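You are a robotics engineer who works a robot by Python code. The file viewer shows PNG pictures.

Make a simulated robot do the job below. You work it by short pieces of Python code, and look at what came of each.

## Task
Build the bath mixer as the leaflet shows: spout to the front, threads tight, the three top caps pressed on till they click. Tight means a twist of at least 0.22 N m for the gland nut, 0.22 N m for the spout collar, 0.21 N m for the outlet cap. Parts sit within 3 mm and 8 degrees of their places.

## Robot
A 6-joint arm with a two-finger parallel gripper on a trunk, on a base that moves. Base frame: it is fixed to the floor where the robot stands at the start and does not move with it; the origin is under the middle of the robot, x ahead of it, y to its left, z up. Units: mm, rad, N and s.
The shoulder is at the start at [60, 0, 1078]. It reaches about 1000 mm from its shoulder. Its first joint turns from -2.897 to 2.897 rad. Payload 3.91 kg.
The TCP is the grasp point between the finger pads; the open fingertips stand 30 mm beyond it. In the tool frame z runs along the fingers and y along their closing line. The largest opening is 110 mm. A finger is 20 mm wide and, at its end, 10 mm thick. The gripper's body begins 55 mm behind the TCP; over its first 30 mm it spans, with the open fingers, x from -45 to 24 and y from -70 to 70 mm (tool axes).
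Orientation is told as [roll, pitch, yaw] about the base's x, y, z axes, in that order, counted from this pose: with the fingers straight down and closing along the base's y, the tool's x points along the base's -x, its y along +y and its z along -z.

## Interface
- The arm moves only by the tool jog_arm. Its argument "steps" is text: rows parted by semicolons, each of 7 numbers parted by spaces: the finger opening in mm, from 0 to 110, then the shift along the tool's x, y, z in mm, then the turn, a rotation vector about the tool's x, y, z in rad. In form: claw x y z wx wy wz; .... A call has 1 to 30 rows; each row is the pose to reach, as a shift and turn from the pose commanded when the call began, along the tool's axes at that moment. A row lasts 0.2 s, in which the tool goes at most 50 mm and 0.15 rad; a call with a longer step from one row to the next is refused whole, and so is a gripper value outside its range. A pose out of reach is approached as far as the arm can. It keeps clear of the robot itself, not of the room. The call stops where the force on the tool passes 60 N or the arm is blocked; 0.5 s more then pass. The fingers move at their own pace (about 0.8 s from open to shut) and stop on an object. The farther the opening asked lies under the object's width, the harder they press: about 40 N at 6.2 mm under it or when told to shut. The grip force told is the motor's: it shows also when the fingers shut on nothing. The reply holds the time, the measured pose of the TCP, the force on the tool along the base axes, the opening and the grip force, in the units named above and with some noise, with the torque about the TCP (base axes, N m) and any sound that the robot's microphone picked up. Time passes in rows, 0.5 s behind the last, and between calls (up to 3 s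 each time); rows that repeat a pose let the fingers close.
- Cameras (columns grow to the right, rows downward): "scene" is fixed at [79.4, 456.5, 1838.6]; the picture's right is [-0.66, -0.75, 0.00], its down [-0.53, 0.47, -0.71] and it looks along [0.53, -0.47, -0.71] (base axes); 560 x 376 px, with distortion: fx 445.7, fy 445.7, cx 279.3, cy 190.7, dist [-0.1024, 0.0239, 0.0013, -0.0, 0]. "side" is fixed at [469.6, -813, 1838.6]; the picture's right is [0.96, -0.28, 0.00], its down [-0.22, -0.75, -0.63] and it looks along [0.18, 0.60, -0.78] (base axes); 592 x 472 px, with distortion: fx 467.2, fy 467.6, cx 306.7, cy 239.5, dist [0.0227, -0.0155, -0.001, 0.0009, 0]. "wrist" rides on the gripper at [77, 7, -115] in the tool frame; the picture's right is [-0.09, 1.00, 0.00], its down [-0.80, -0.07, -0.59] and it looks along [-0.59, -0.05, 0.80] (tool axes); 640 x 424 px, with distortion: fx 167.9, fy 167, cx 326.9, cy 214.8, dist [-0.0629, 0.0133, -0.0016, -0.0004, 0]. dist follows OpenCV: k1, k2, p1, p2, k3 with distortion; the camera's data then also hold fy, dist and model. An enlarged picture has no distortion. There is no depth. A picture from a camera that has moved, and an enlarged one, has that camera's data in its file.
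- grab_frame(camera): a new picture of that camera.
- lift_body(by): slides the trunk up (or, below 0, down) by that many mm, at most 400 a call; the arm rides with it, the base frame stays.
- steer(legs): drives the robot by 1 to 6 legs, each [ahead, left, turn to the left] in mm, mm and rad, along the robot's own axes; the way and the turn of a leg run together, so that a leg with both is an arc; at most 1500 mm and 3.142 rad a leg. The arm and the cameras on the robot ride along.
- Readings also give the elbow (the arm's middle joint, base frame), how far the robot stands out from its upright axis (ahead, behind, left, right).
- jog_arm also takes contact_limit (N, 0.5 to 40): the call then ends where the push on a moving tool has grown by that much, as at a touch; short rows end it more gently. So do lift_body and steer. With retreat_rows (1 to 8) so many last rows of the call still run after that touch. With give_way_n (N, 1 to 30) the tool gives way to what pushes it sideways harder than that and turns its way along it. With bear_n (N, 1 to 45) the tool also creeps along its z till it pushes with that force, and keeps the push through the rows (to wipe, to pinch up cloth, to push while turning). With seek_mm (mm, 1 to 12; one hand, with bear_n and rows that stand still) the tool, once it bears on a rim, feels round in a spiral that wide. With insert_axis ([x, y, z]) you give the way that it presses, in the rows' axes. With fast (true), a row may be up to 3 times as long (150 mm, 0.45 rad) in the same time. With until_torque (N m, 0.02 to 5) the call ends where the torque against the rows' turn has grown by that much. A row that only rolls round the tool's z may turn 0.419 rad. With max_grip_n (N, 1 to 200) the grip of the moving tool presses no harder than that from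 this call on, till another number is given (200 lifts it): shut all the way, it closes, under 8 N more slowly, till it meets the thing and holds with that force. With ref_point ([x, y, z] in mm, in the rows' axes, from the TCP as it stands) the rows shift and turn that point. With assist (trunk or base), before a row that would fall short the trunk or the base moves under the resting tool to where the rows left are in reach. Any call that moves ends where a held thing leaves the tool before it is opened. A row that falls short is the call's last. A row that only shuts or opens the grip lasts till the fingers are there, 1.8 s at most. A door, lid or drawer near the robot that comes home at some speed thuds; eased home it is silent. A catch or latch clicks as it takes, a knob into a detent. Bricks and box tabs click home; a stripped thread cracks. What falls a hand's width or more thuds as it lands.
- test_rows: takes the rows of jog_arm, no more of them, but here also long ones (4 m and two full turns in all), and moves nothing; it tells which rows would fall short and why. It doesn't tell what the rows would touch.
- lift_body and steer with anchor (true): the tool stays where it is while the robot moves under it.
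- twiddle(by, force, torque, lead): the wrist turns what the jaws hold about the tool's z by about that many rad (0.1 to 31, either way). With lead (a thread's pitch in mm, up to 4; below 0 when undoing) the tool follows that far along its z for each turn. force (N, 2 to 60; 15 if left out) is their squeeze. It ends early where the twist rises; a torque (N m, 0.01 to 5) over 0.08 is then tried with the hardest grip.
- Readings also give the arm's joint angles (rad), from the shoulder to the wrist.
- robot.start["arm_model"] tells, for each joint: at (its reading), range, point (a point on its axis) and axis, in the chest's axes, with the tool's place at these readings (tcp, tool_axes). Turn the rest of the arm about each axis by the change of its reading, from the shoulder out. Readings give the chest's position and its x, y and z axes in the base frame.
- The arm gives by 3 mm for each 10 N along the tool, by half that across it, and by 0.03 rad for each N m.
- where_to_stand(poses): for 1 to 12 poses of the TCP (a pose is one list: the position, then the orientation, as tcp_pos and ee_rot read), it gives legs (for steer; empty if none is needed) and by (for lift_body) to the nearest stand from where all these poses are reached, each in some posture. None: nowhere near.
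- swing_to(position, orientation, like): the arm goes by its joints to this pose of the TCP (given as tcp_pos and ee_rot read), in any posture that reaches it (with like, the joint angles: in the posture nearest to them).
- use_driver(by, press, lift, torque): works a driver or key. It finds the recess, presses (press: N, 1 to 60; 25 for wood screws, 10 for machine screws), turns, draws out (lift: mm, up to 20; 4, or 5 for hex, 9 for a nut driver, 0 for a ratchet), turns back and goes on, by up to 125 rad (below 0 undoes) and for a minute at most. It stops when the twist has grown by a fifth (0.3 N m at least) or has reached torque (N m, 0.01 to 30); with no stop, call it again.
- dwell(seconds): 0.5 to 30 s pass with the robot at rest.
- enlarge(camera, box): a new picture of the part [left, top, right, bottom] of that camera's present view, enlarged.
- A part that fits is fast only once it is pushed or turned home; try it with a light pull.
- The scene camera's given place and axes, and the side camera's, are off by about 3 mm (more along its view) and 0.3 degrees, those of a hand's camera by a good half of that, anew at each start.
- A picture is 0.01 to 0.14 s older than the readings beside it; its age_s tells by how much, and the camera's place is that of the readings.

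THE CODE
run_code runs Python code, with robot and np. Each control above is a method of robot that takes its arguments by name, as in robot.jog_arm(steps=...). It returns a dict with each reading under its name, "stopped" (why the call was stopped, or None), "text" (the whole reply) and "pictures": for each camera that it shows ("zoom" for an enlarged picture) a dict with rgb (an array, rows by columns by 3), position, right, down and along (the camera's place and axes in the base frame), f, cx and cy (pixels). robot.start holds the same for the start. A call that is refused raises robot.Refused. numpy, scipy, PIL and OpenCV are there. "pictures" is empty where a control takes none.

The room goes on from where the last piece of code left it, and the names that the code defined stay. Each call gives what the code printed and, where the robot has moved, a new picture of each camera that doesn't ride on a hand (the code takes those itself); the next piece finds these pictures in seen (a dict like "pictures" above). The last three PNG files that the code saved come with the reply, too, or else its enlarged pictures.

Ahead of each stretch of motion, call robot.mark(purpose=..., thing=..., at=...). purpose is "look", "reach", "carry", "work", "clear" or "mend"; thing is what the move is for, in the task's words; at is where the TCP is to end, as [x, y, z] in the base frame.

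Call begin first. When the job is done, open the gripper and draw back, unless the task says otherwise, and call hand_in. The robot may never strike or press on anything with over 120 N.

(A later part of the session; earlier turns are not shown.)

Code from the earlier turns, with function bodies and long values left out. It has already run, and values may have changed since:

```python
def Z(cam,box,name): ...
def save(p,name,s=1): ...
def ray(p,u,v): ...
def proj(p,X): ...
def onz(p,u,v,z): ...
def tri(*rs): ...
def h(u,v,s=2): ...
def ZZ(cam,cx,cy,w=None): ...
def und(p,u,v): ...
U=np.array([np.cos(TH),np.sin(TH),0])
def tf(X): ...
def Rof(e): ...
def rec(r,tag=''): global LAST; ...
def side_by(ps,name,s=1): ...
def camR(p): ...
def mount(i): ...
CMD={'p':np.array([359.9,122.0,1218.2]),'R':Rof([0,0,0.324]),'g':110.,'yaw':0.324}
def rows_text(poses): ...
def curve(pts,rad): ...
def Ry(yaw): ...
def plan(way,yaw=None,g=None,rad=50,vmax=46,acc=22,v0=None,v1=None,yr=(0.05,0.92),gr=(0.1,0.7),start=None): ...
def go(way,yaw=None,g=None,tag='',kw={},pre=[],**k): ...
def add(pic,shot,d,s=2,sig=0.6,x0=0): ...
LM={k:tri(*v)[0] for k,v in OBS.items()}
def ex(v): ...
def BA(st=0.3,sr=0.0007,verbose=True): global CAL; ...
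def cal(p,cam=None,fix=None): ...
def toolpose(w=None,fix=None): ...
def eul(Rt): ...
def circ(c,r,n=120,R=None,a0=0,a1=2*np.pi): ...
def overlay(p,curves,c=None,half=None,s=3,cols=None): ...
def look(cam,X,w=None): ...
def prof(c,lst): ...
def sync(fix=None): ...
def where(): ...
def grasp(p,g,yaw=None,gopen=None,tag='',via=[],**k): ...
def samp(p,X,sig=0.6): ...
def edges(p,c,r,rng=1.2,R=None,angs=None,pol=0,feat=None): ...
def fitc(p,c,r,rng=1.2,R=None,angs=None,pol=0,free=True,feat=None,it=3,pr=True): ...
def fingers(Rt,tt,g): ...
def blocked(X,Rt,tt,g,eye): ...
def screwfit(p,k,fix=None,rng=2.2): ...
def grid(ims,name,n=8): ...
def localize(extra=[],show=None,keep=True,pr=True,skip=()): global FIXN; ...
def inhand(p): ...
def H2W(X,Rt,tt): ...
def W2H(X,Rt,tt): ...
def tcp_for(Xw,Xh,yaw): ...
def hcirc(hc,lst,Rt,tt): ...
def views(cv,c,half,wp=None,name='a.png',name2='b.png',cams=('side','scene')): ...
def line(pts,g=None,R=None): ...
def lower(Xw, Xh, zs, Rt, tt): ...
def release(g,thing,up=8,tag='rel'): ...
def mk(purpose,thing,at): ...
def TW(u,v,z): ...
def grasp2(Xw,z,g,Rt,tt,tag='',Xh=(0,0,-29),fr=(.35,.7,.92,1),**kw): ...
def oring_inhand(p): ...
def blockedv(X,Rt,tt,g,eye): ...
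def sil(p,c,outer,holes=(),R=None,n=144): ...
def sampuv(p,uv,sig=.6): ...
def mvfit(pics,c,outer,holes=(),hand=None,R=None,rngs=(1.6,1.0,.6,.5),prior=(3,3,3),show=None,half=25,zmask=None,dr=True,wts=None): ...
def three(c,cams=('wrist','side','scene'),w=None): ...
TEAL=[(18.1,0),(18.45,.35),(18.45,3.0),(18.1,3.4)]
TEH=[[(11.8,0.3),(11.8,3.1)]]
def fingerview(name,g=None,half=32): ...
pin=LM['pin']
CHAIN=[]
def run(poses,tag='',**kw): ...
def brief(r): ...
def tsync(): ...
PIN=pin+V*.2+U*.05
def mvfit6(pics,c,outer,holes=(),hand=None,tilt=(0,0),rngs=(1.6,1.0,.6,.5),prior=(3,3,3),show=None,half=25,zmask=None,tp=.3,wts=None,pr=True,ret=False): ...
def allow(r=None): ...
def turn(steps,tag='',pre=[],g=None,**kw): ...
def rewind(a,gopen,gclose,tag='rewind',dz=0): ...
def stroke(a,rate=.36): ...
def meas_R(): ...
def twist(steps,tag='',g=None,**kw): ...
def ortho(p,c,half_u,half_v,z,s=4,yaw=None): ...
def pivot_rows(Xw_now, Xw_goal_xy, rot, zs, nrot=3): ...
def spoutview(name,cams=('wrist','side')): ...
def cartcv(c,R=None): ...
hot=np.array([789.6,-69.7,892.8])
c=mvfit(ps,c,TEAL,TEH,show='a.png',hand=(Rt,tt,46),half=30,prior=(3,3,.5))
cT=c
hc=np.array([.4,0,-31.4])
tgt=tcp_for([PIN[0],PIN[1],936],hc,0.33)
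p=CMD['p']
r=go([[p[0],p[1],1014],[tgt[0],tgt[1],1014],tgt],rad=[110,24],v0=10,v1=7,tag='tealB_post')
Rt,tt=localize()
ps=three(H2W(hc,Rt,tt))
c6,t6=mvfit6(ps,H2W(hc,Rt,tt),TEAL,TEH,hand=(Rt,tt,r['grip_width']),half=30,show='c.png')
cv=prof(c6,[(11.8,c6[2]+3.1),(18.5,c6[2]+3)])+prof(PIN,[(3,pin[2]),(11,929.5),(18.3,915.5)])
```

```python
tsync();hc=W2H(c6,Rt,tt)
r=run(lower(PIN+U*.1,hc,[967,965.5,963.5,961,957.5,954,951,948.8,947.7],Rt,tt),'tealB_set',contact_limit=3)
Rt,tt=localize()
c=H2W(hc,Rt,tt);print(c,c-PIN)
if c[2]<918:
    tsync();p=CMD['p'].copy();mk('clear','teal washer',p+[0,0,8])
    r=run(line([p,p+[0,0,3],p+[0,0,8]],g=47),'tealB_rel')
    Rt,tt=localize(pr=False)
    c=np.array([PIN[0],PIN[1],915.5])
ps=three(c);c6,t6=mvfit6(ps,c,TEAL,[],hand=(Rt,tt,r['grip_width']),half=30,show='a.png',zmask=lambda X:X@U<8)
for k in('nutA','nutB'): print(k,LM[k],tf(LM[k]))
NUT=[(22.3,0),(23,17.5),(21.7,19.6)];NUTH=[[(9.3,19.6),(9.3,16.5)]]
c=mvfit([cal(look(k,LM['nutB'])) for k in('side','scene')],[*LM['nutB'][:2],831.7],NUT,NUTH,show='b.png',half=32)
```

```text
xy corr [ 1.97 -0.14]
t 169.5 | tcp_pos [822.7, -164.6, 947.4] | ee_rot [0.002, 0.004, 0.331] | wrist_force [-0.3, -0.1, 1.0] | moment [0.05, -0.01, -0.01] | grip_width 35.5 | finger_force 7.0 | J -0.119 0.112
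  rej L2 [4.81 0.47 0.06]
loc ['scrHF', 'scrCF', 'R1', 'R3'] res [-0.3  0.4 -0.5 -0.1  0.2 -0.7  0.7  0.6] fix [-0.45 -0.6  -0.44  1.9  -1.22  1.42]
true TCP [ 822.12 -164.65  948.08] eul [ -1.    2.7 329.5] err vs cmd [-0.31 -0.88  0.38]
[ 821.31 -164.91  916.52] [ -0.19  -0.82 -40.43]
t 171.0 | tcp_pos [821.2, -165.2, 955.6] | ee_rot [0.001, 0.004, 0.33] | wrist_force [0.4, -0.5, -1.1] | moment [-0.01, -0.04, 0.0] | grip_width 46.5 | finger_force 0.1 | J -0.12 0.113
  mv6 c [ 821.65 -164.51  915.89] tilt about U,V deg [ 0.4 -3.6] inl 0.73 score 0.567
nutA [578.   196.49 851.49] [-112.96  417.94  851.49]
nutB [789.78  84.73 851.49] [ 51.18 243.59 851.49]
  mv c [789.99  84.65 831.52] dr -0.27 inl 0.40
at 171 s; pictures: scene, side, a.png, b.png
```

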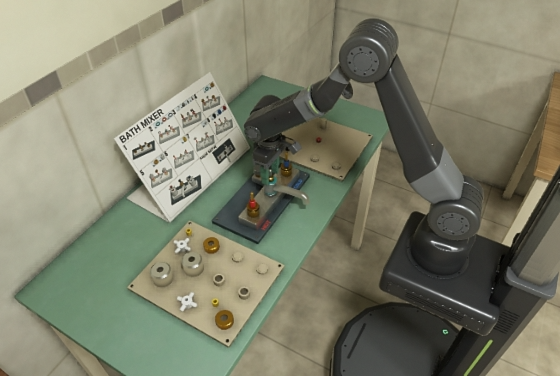

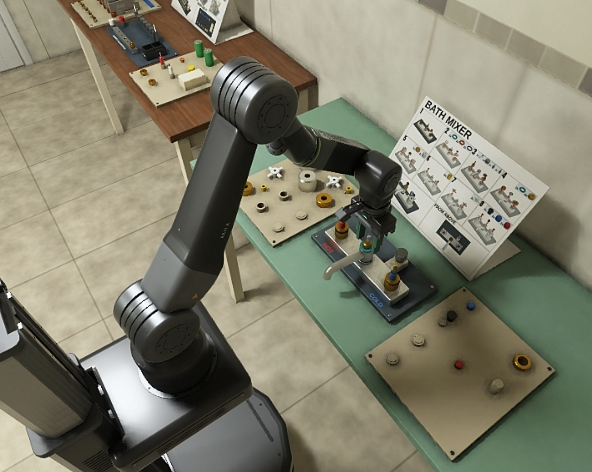

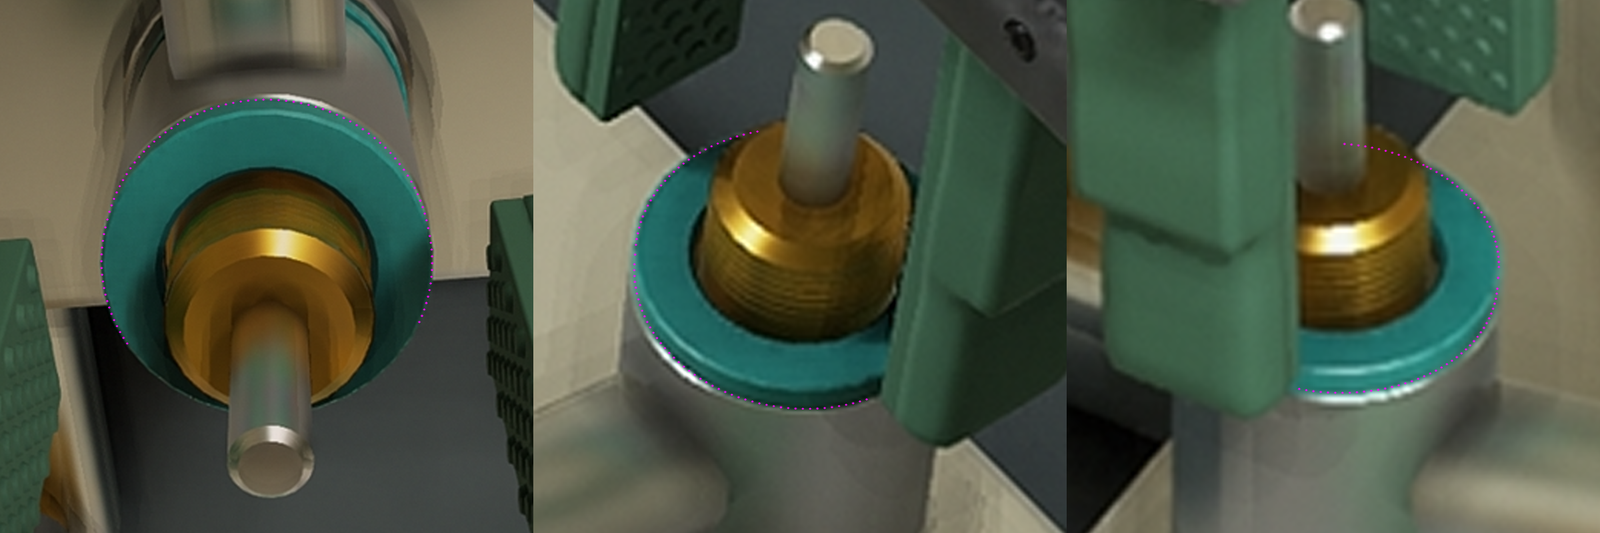

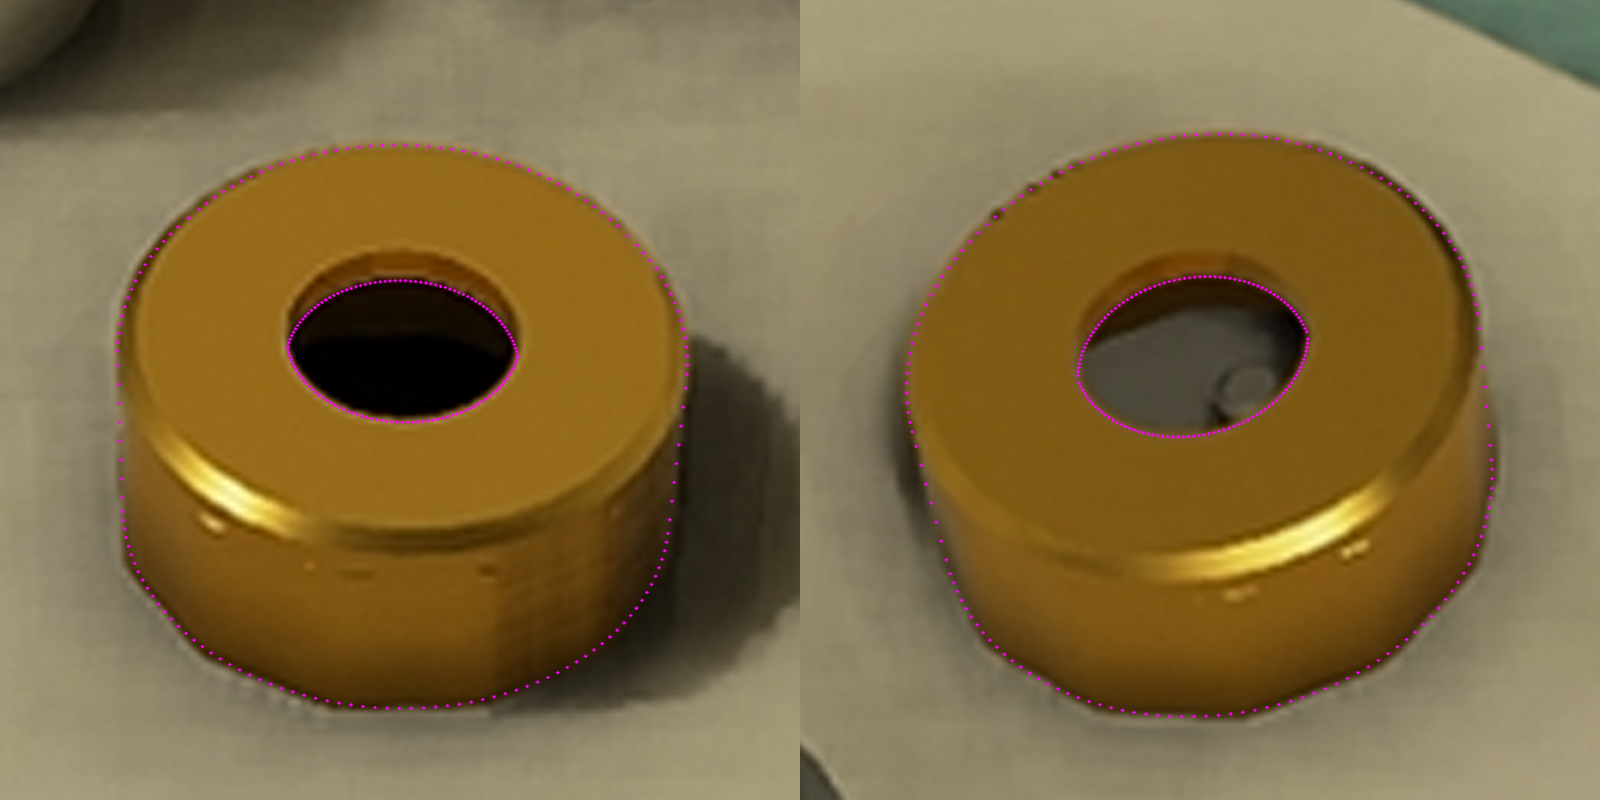

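```python
NUT=[(22.3,0),(22.75,17.7),(21.5,19.8)];NUTH=[[(9.3,19.8),(9.3,16.6)]]
tsync();c=np.array([789.95,84.7,831.7])
mk('reach','gland nut',[c[0],c[1],865])
p=CMD['p']
r=go([p+U*22+[0,0,42],[c[0],c[1],992],[c[0],c[1],888]],yaw=0.33+1.6,g=57,rad=[14,80],v1=8,yr=(.08,.95),tag='hov_nutB',kw=dict(max_grip_n=200))
Rt,tt=localize()
ps=three(c+[0,0,10]);c=mvfit(ps,c,NUT,NUTH,show='a.png',hand=(Rt,tt,57),half=36,prior=(3,3,.7))
cT=c
```

```text
rows 16
t 175.3 | tcp_pos [790.6, 83.7, 889.0] | ee_rot [-0.001, 0.003, 1.934] | wrist_force [0.1, 0.1, -0.1] | moment [0.0, 0.01, 0.01] | grip_width 57.6 | finger_force 0.1 | J -0.51 -1.098
loc ['scrHB', 'scrHF', 'L3', 'L4'] res [-1.2 -3.2  0.5  0.8  1.6  1.2 -0.4 -0.2] fix [-1.21 -0.31 -0.24  1.43 -1.86  0.14]
true TCP [790.42  83.64 888.21] eul [  -1.8    5.  1932.4] err vs cmd [ 0.47 -1.06  0.21]
  mv c [790.08  84.72 831.37] dr -0.05 inl 0.48
at 175 s; pictures: scene, side, a.png
```

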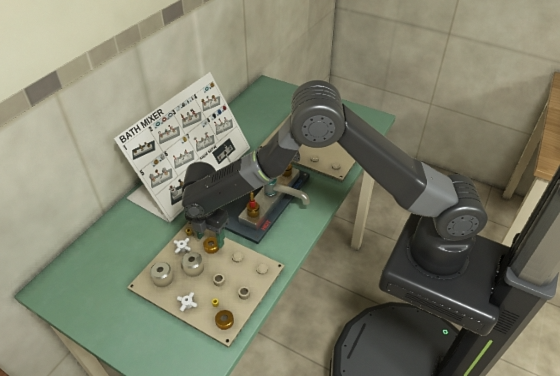

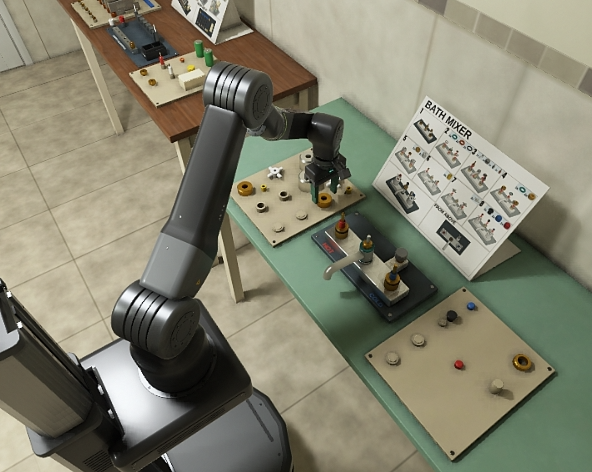

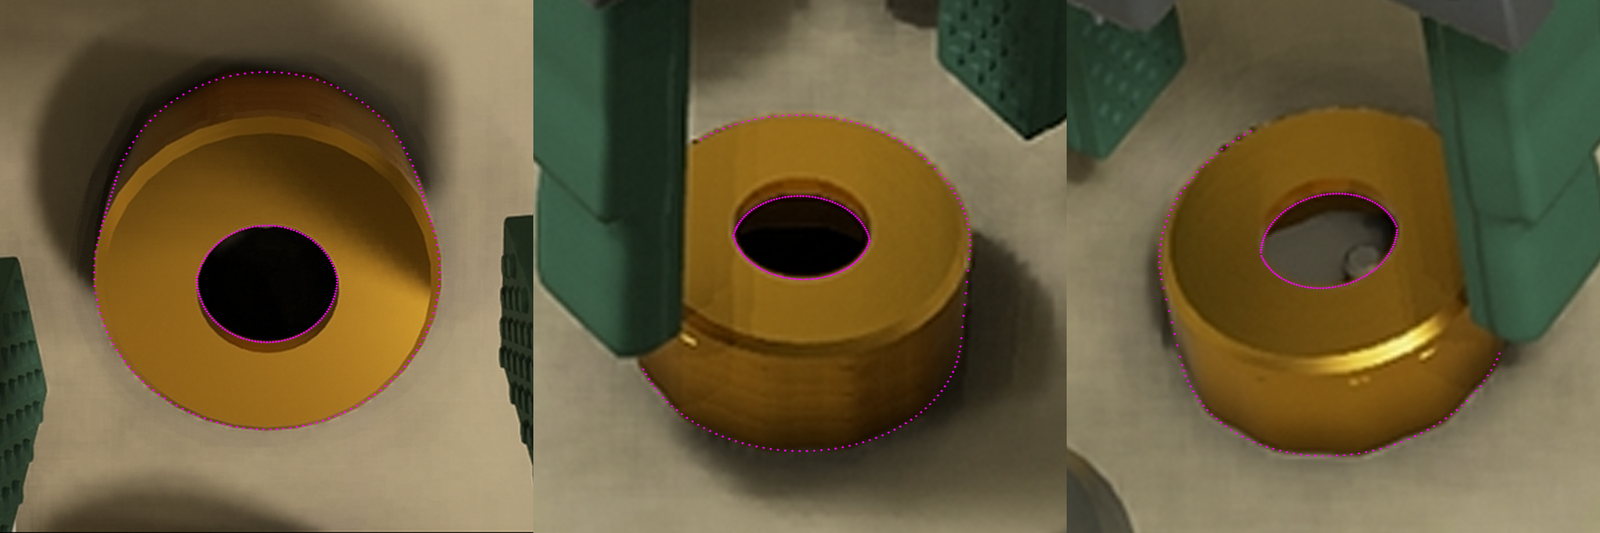

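```python
tsync()
r=grasp2(cT,864.7,42,Rt,tt,'grasp_nutB',fr=(.25,.55,.8,.95,1))
Rt,tt=localize()
ps=three(cT+[0,0,10]);c=mvfit(ps,cT,NUT,NUTH,show='c.png',hand=(Rt,tt,r['grip_width']),half=36,prior=(3,3,1));hc=W2H(c,Rt,tt);print(hc)
assert 43<r['grip_width']<47 and r['finger_force']>8
tsync();YW=0.33+3.15
tgt=tcp_for([hot[0],hot[1],907],hc,YW)
mk('carry','gland nut',[tgt[0],tgt[1],919])
p=CMD['p']
r=go([[p[0],p[1],1003],[tgt[0],tgt[1],1003],tgt],yaw=YW,rad=[80,20],v0=10,v1=6,yr=(.06,.9),tag='nutB_hot')
Rt,tt=localize()
ps=three(H2W(hc+[0,0,10],Rt,tt));c6,t6=mvfit6(ps,H2W(hc,Rt,tt),NUT,[[(9.3,19.8)]],hand=(Rt,tt,r['grip_width']),half=30,tp=.02,prior=(3,3,1));print(W2H(c6,Rt,tt))
cv=prof(c6,[(22.5,c6[2]),(9.3,c6[2]+19.8)])+prof(hot,[(3,949.2),(8.3,917.5),(17.6,864.5)])
views(cv,c6+[0,0,8],42,name='a.png',name2='b.png')
```

```text
xy corr [-0.44  1.2 ]
t 177.7 | tcp_pos [789.1, 85.0, 864.7] | ee_rot [-0.004, 0.003, 1.932] | wrist_force [0.7, -0.5, 0.4] | moment [0.02, -0.03, 0.0] | grip_width 44.9 | finger_force 15.9 | J -0.515 -1.093
loc ['scrHB', 'scrHF', 'L3', 'L4'] res [-1.4 -2.8  0.5  0.2  2.3  1.7 -0.6 -0. ] fix [-2.12 -0.93 -0.73  3.86 -2.28 -1.7 ]
true TCP [788.43  85.79 864.47] eul [  -6.7    6.2 1931.9] err vs cmd [-1.55  0.96 -0.23]
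  mv c [789.08  84.66 831.57] dr 0.06 inl 0.41
[ -1.08   0.02 -32.9 ]
rows 16
t 179.7 | tcp_pos [789.2, 59.0, 989.2] | ee_rot [-0.001, 0.0, 2.586] | wrist_force [0.7, -0.5, -0.4] | moment [-0.01, -0.01, 0.0] | grip_width 41.7 | finger_force 0.1 | J -0.48 -1.784
   >> stopped in row 8: the held thing left the tool; the commanded pose is now the measured one
  rej L4 [4.66 0.52 2.66]
loc ['scrHB', 'L3', 'scrHF', 'L2'] res [ 1.1 -1.6 -0.2  1.1 -1.1  0.2  0.2 -0. ] fix [-0.38 -0.3  -1.48  0.6   0.63  0.02]
true TCP [789.63  59.55 988.03] eul [  -1.4   -3.6 2587.2] err vs cmd [  1.14  34.61 -13.87]
  mv6 c [790.72  58.81 955.08] tilt about U,V deg [-0.2 -0. ] inl 0.34 score 0.072
[ -1.44   0.09 -32.94]
at 180 s; pictures: scene, side, c.png, a.png, b.png
```

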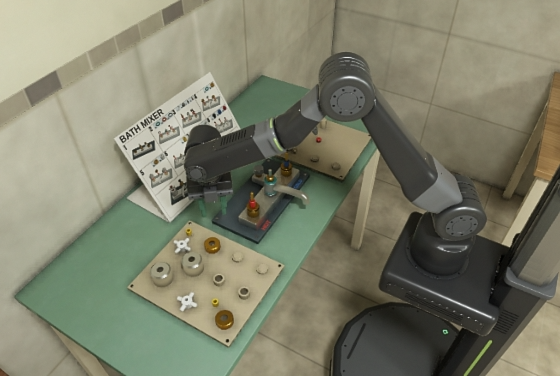

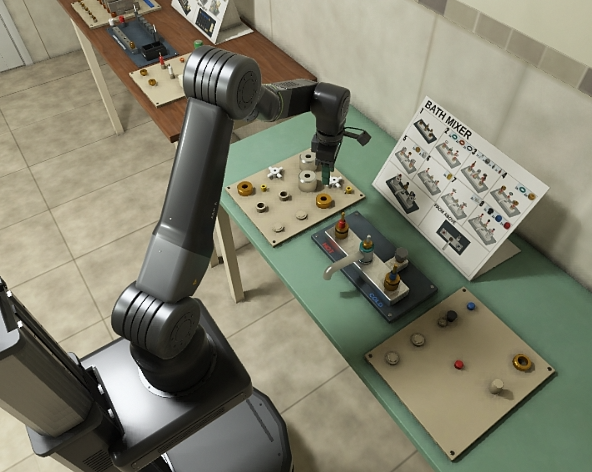

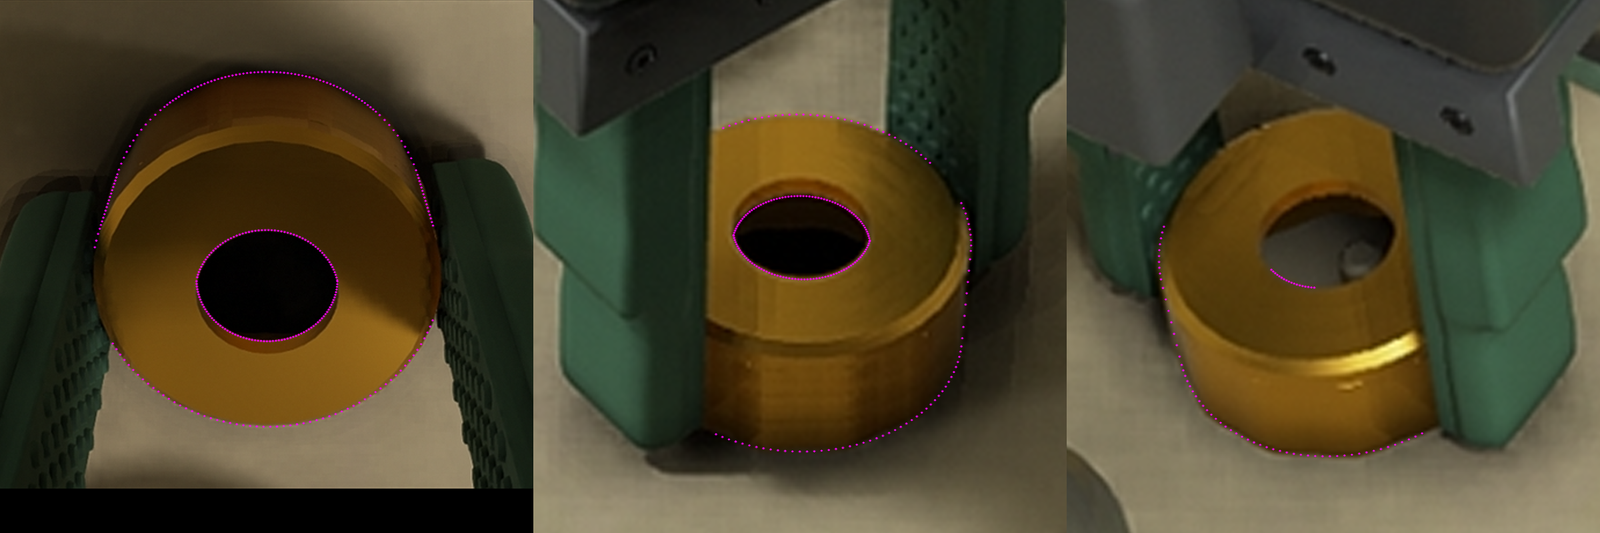

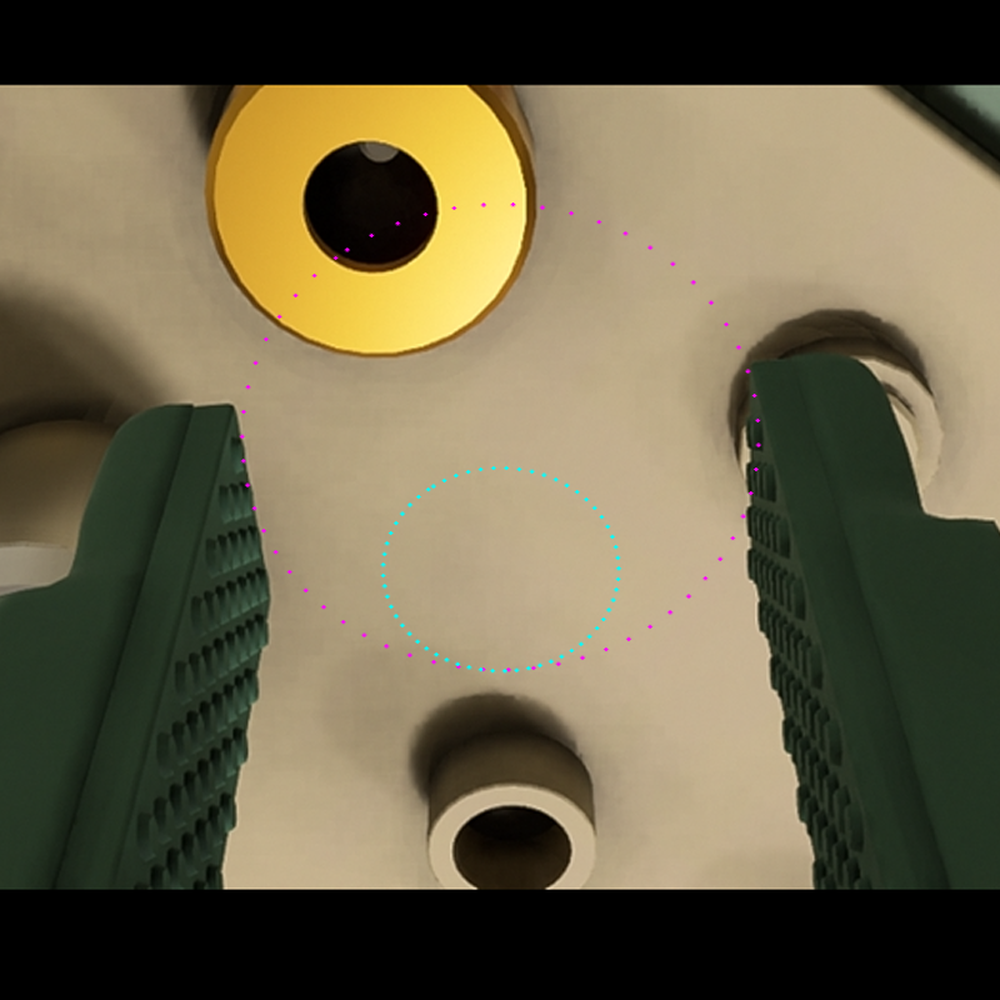

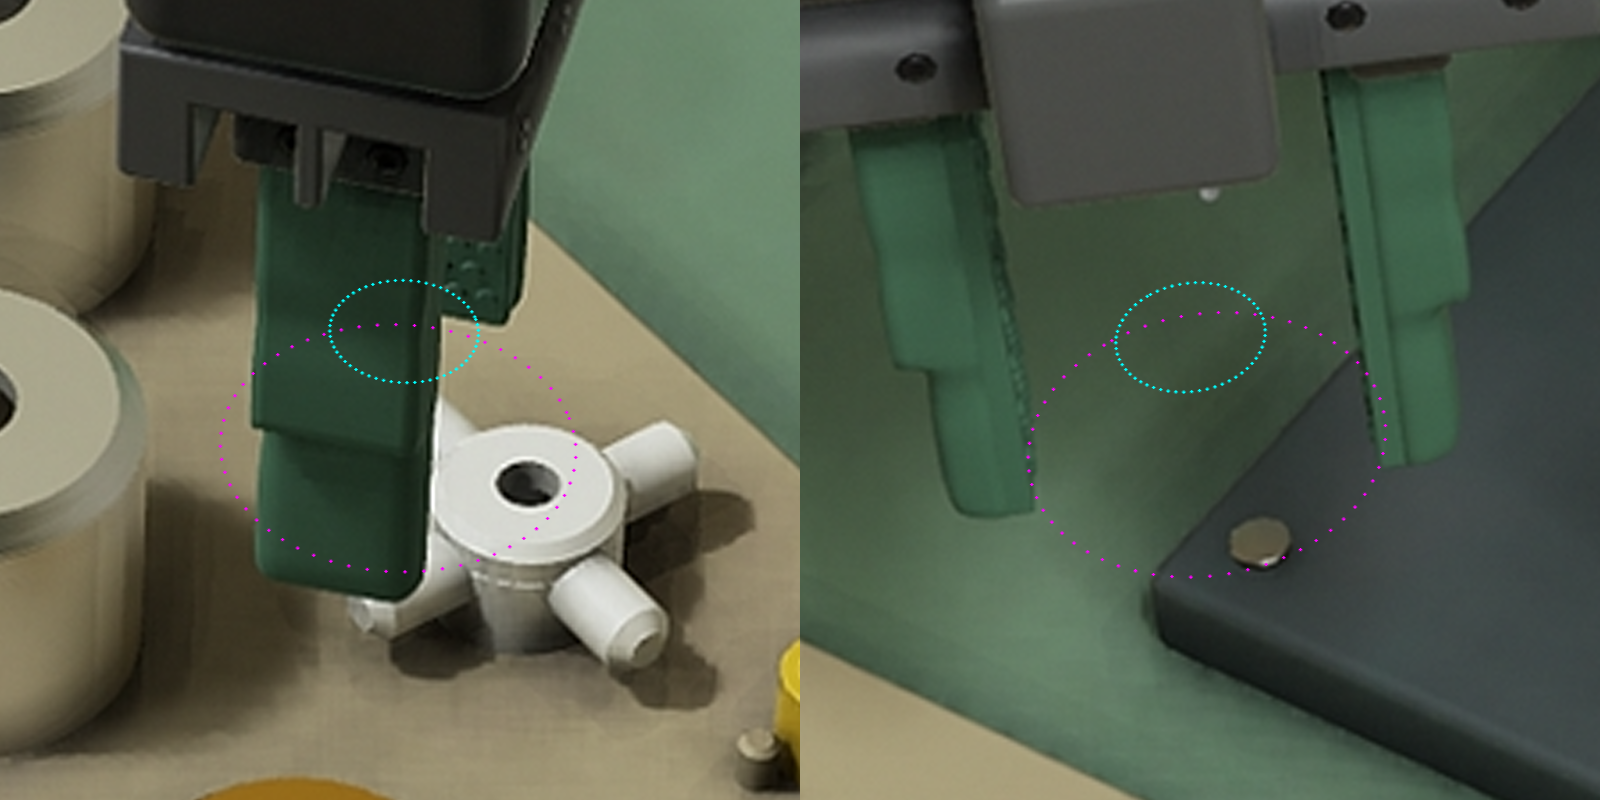

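```python
print(r['text'])
ps=three(cT+[0,0,10]);c=mvfit(ps,cT,NUT,NUTH,show='a.png',hand=(Rt,tt,r['grip_width']),half=36,rngs=(4,2.5,1.5,.8,.5),prior=(8,8,1))
c6,t6=mvfit6(ps,c,NUT,NUTH,hand=(Rt,tt,r['grip_width']))
save(overlay(cal(ps[1]),[],c+[0,0,10],36),'b.png')
print(CHAIN[-1]['txt'][:700])
```

```text
t: 179.7
tcp_pos: [789.2, 59.0, 989.2]
ee_rot: [-0.001, 0.0, 2.586]
wrist_force: [0.7, -0.5, -0.4]
moment: [-0.01, -0.01, 0.0]
grip_width: 41.7
finger_force: 0.1
joint angles: [-0.48, 0.859, 0.0, 1.162, 0.002, 1.117, -1.784]
elbow: [530.4, -114.1, 1395.5]
joints allow a turn about the tool's z of: [4.712, -1.222]
trunk travel left (down, up): [-493.0, 47.0]
robot x, y, heading: [268.7, -346.3, 0.323]
stands out: [687.0, 280.0, 329.0, 280.0]
chest position: [273.1, -344.7, 1078.7]
chest axes: [[0.9479, 0.3184, -0.0019], [-0.3184, 0.9479, -0.0015], [0.0013, 0.002, 1.0]]
stopped in row 8: the held thing left the tool; the commanded pose is now the measured one
  mv c [788.44  82.65 831.45] dr -0.22 inl 0.42
  mv6 c [788.15  82.26 831.47] tilt about U,V deg [-1.2  1.6] inl 0.46 score 0.583
42.00 0.000 0.000 -6.658 0.00000 0.00000 0.00000; 42.00 0.000 0.000 -23.181 0.00000 0.00000 -0.02289; 42.00 0.000 0.000 -47.194 0.00000 0.00000 -0.16129; 42.00 0.543 0.203 -71.653 0.00000 0.00000 -0.30236; 42.00 5.241 1.963 -95.541 0.00000 0.00000 -0.44343; 42.00 16.620 6.224 -116.600 0.00000 0.00000 -0.58450; 42.00 34.988 13.102 -130.919 0.00000 0.00000 -0.72557; 42.00 56.992 21.342 -137.427 0.00000 0.00000 -0.86663; 42.00 79.868 29.909 -138.533 0.00000 0.00000 -1.00770; 42.00 102.790 38.492 -138.533 0.00000 0.00000 -1.14877; 42.00 125.711 47.076 -138.533 0.00000 0.00000 -1.28984; 42.00 144.538 54.126 -127.946 0.00000 0.00000 -1.43091; 42.00 145.940 54.651 -106.084 0.00000 0.00000 -1.55000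;
at 180 s; pictures: a.png, b.png
```

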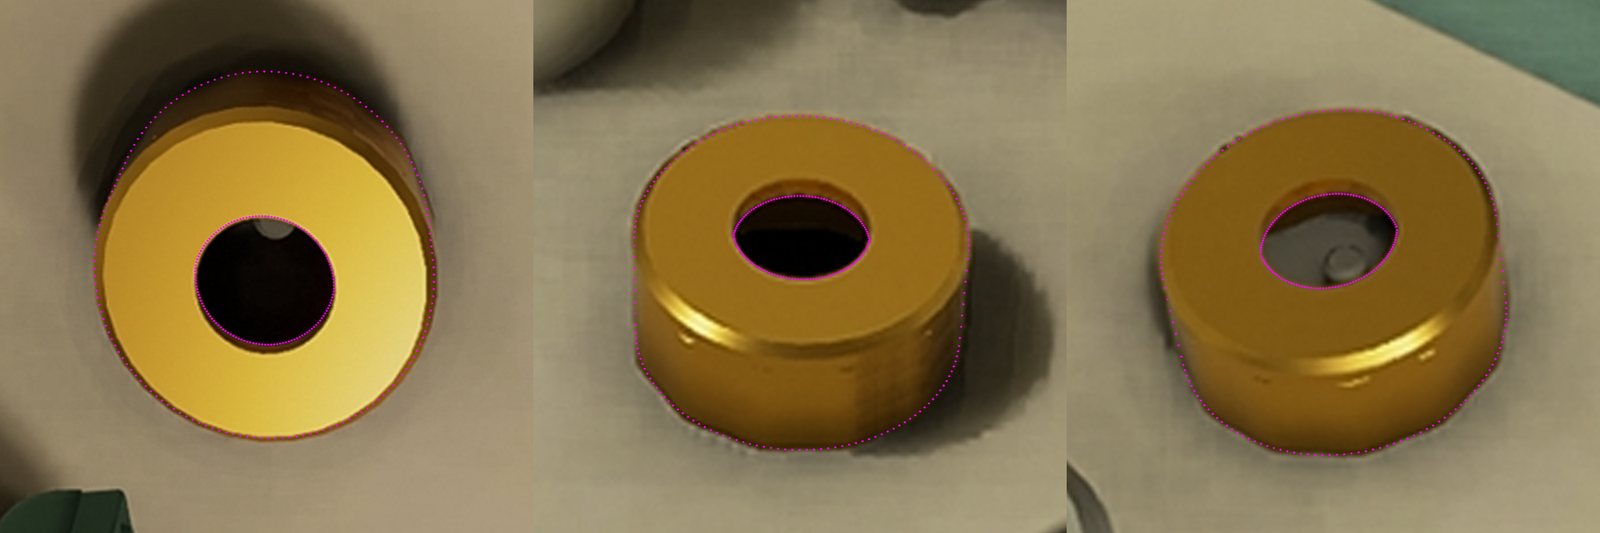

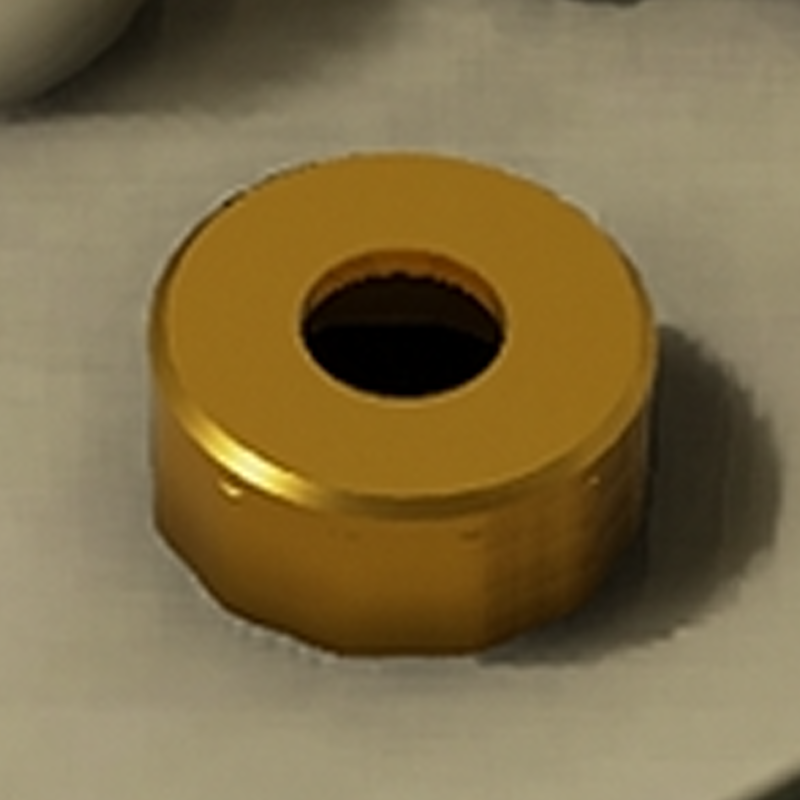

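```python
def poly_pts(c,rc,ph,n=12,m=12):
    a=ph+np.pi/n+np.arange(n+1)*2*np.pi/n;Vx=np.stack([rc*np.cos(a),rc*np.sin(a),0*a],1)
    t=np.linspace(0,1,m,endpoint=False)[:,None]
    return np.array(c)+np.concatenate([Vx[i]*(1-t)+Vx[i+1]*t for i in range(n)])
def flats(pics,c,rc,n=12):
    phs=np.radians(np.arange(0,360/n,.5));tot=np.zeros(len(phs))
    for p in pics:
        d=(p['position']-c)[:2];d/=np.linalg.norm(d);sc=[]
        for ph in phs:
            best=0
            for dr in(-.3,-.15,0,.15,.3):
                X0=poly_pts(c,rc+dr-.25,ph,n);X1=poly_pts(c,rc+dr+.25,ph,n);m=(X0-c)[:,:2]@d>.45*rc
                best=max(best,np.linalg.norm(np.log(samp(p,X0[m])+10)-np.log(samp(p,X1[m])+10),axis=1).mean())
            sc.append(best)
        sc=np.array(sc);print('  flats at',np.degrees(phs[sc.argmax()]),sc.max().round(3),sc.min().round(3));tot+=sc-sc.mean()
    return phs[tot.argmax()]
cT=np.array([788.4,82.6,831.6])
ph=flats(ps,cT,22.8);print(np.degrees(ph))
side_by([overlay(p,[poly_pts(cT,22.8,ph)],cT+[0,0,5],30) for p in ps[1:]],'a.png')
```

```text
flats at 13.0 0.325 0.282
  flats at 14.999999999999998 0.625 0.443
  flats at 16.0 0.694 0.494
14.999999999999998
at 180 s; pictures: a.png
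```

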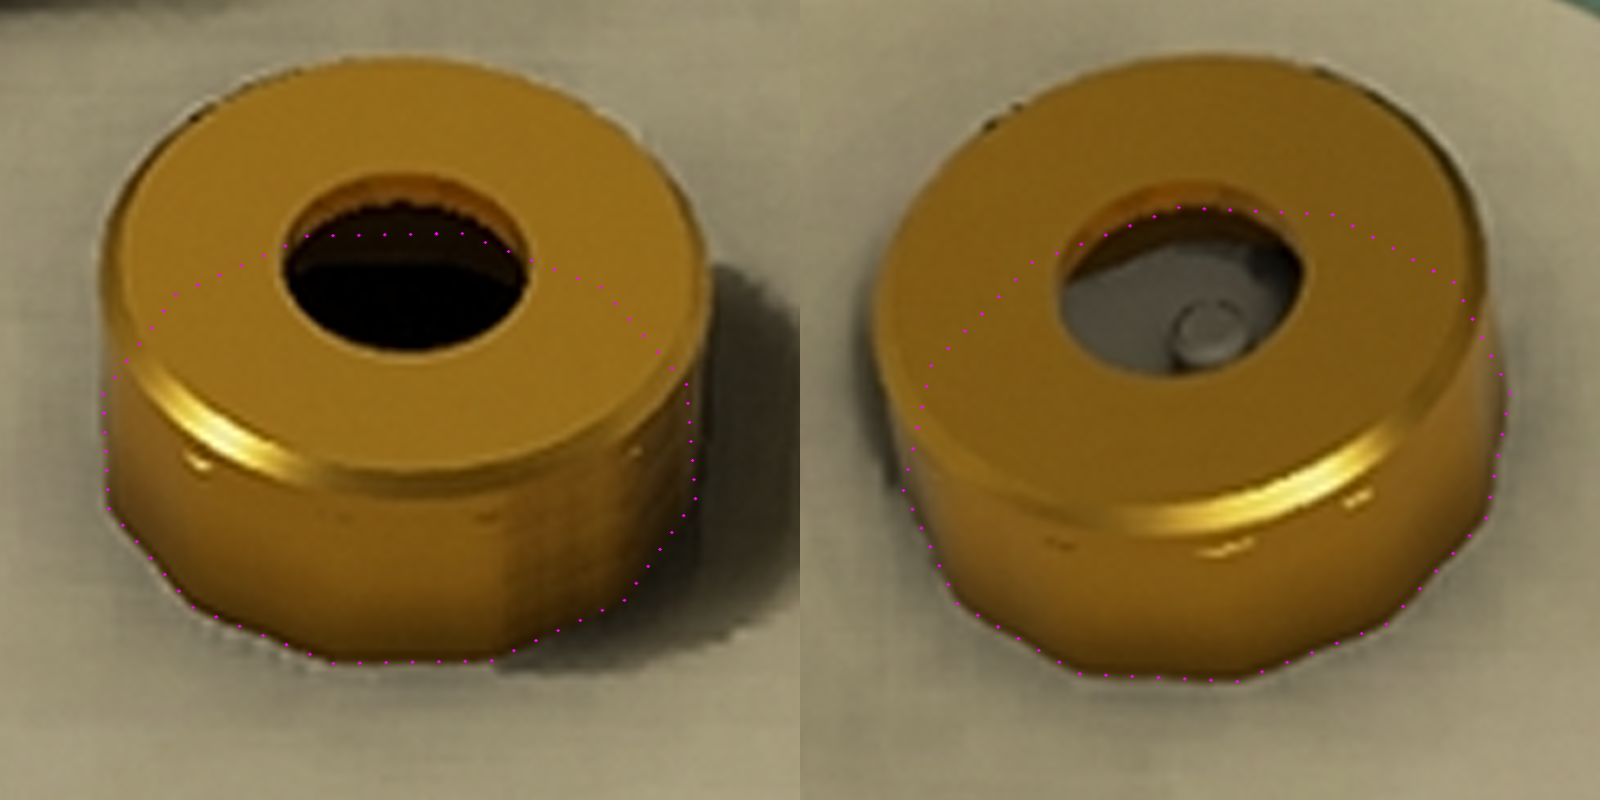

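```python
CMD['R']=meas_R();CMD['yaw']=2.587;tsync()
mk('mend','gland nut',[cT[0],cT[1],864.5])
r=go([[cT[0],cT[1],950],[cT[0],cT[1],884]],yaw=2.880,g=57,rad=[40],v1=8,tag='hov_nutB2')
Rt,tt=localize()
ps=three(cT+[0,0,10]);cT=mvfit(ps,cT,NUT,NUTH,hand=(Rt,tt,57),half=36,prior=(3,3,.7))
tsync()
r=grasp2(cT,864.5,0,Rt,tt,'grasp_nutB2',fr=(.25,.55,.8,.95,1))
Rt,tt=localize()
ps=three(cT+[0,0,10]);c=mvfit(ps,cT,NUT,NUTH,show='c.png',hand=(Rt,tt,r['grip_width']),half=36,prior=(3,3,1));hc=W2H(c,Rt,tt);print(hc)
tsync();p=CMD['p']
r=run(line([p+[0,0,z] for z in(2,6,11,15,18)]),'nutB_lift',contact_limit=15)
Rt,tt=localize()
ps=three(H2W(hc+[0,0,10],Rt,tt));c6,t6=mvfit6(ps,H2W(hc,Rt,tt),NUT,NUTH,hand=(Rt,tt,r['grip_width']),half=40,tp=.05,show='a.png');print(W2H(c6,Rt,tt))
```

```text
rows 6
t 181.3 | tcp_pos [787.5, 81.2, 886.2] | ee_rot [0.0, -0.002, 2.878] | wrist_force [0.4, 0.5, -0.7] | moment [0.0, 0.0, -0.04] | grip_width 56.5 | finger_force 0.0 | J -0.508 -2.049
loc ['scrHB', 'L3', 'scrHF', 'L2'] res [ 1.5 -2.2 -0.2  1.  -1.4  0.5  0.1  0. ] fix [-0.64 -1.1   0.18  0.79  0.62  1.18]
true TCP [787.72  80.69 885.18] eul [   0.3   -1.  2879.6] err vs cmd [-0.68 -1.91  1.18]
  mv c [788.3   82.65 831.56] dr -0.12 inl 0.51
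xy corr [0.61 1.96]
t 183.3 | tcp_pos [788.2, 83.3, 864.3] | ee_rot [-0.005, 0.004, 2.881] | wrist_force [0.1, 0.0, 0.8] | moment [-0.01, 0.02, 0.0] | grip_width 44.8 | finger_force 39.5 | J -0.51 -2.046
loc ['scrHB', 'L3', 'scrHF', 'L2'] res [ 1.2 -2.8 -0.2  1.  -1.2  0.3  0.1  0.2] fix [ 0.22 -1.36  0.18  1.47  0.68 -1.98]
true TCP [788.33  83.08 863.8 ] eul [  -6.3    4.6 2878.4] err vs cmd [ 0.    0.42 -0.7 ]
  mv c [788.73  83.13 831.94] dr -0.06 inl 0.51
[ -0.23   0.05 -31.85]
t 184.8 | tcp_pos [788.4, 82.2, 882.2] | ee_rot [-0.005, 0.004, 2.881] | wrist_force [-0.6, 0.2, -1.3] | moment [0.0, 0.01, 0.0] | grip_width 44.8 | finger_force 39.6 | J -0.508 -2.046
loc ['scrHB', 'L3', 'scrHF', 'L2'] res [ 1.3 -2.5 -0.1  1.3 -1.3  0.2 -0.1 -0.1] fix [-0.03 -0.79 -1.05  1.13 -0.48  0.41]
true TCP [788.25  81.63 881.84] eul [  -5.9    3.7 2878.5] err vs cmd [-0.07 -1.45  0.04]
  mv6 c [788.55  81.68 849.53] tilt about U,V deg [-0.8 -0.4] inl 0.53 score 0.543
[ -0.15   0.07 -32.31]
at 185 s; pictures: scene, side, c.png, a.png
```

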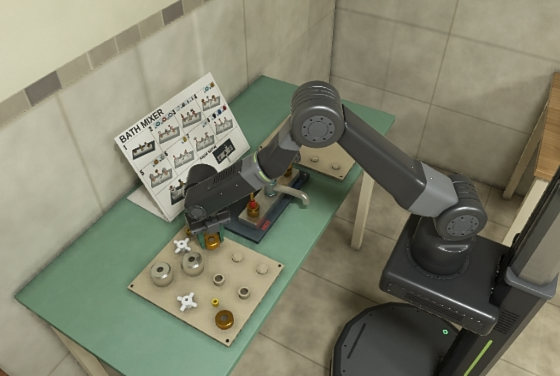

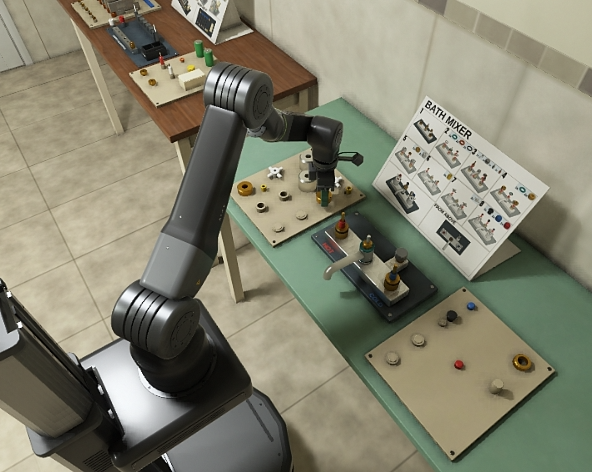

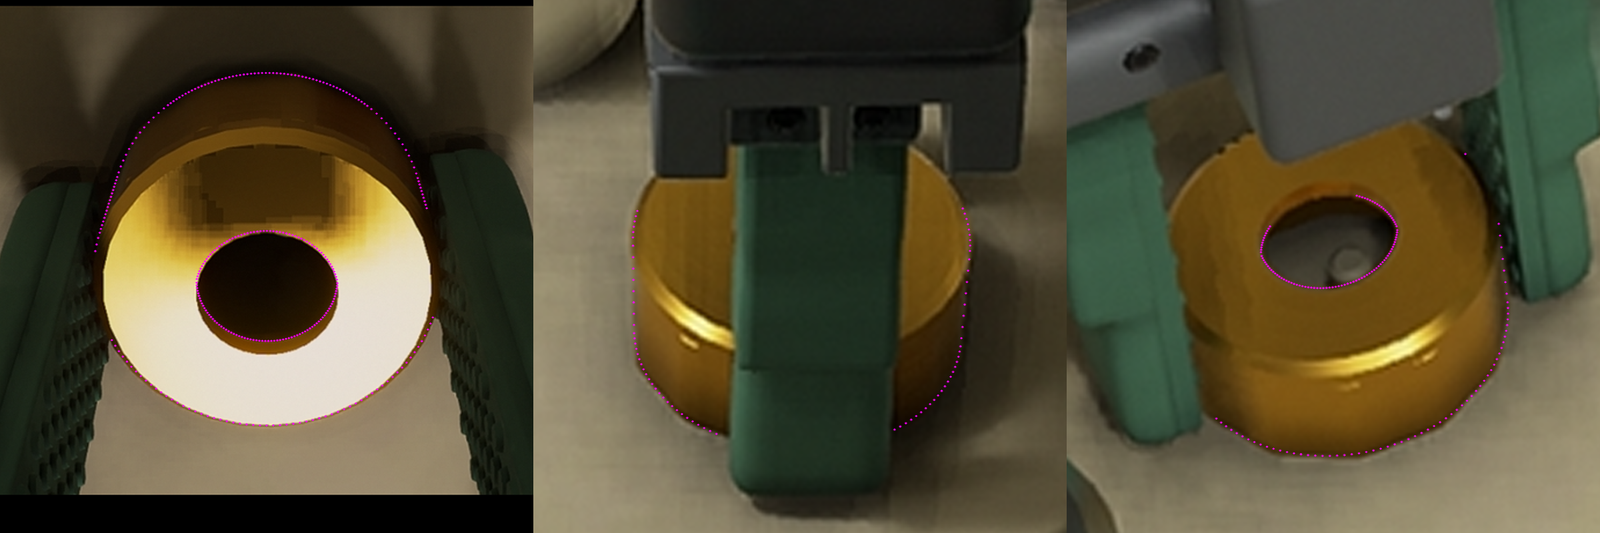

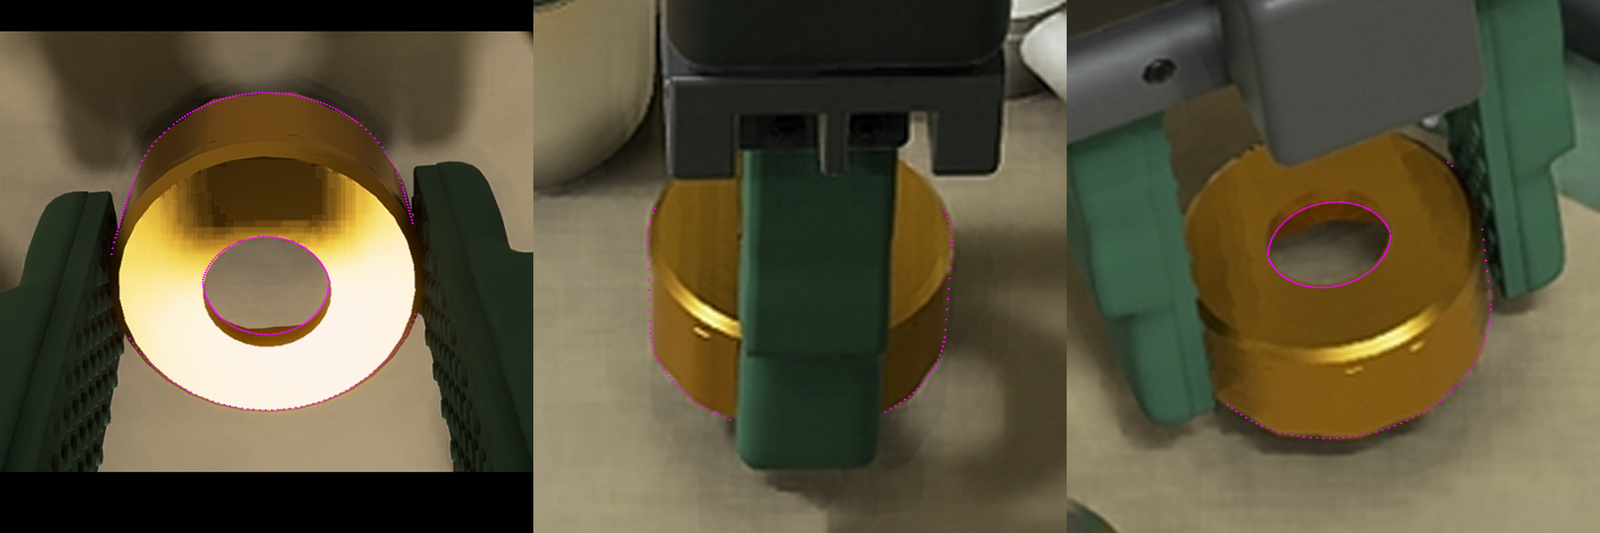

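```python
tsync();YW=0.33+3.15;hc=np.array([-.2,.05,-32.2])
tgt=tcp_for([hot[0],hot[1],907],hc,YW)
mk('carry','gland nut',[tgt[0],tgt[1],919])
p=CMD['p']
r=go([[p[0],p[1],1003],[tgt[0],tgt[1],1003],tgt],yaw=YW,rad=[80,20],v0=12,v1=6,yr=(.06,.8),tag='nutB_hot')
Rt,tt=localize()
ps=three(H2W(hc+[0,0,10],Rt,tt));c6,t6=mvfit6(ps,H2W(hc,Rt,tt),NUT,[[(9.3,19.8)]],hand=(Rt,tt,r['grip_width']),half=30,tp=.02,prior=(3,3,1));print(W2H(c6,Rt,tt))
cv=prof(c6,[(22.5,c6[2]),(9.3,c6[2]+19.8)])+prof(hot,[(3,949.2),(8.3,917.5),(17.6,864.5)])
views(cv,c6+[0,0,8],42,name='a.png',name2='b.png')
```

```text
rows 12
t 187.5 | tcp_pos [790.2, -68.3, 940.6] | ee_rot [0.0, 0.004, -2.803] | wrist_force [-0.3, 0.3, -0.1] | moment [0.02, 0.03, -0.03] | grip_width 44.8 | finger_force 40.2 | J -0.311 -2.845
  rej scrCF [4.18 0.48 0.69]
  rej L1 [4.76 0.49 0.06]
loc ['scrHB', 'scrCB', 'R1'] res [ 0.  -0.2 -0.   0.3  0.3 -0.5] fix [ 0.71 -1.23 -0.86  0.6   0.33 -0.25]
true TCP [789.73 -68.63 940.62] eul [   -1.5     3.3 -2803.6] err vs cmd [0.34 1.09 1.42]
  mv6 c [790.11 -68.53 908.59] tilt about U,V deg [-0.2 -0.8] inl 0.56 score 0.557
[ -0.29   0.08 -32.03]
at 188 s; pictures: scene, side, a.png, b.png
```

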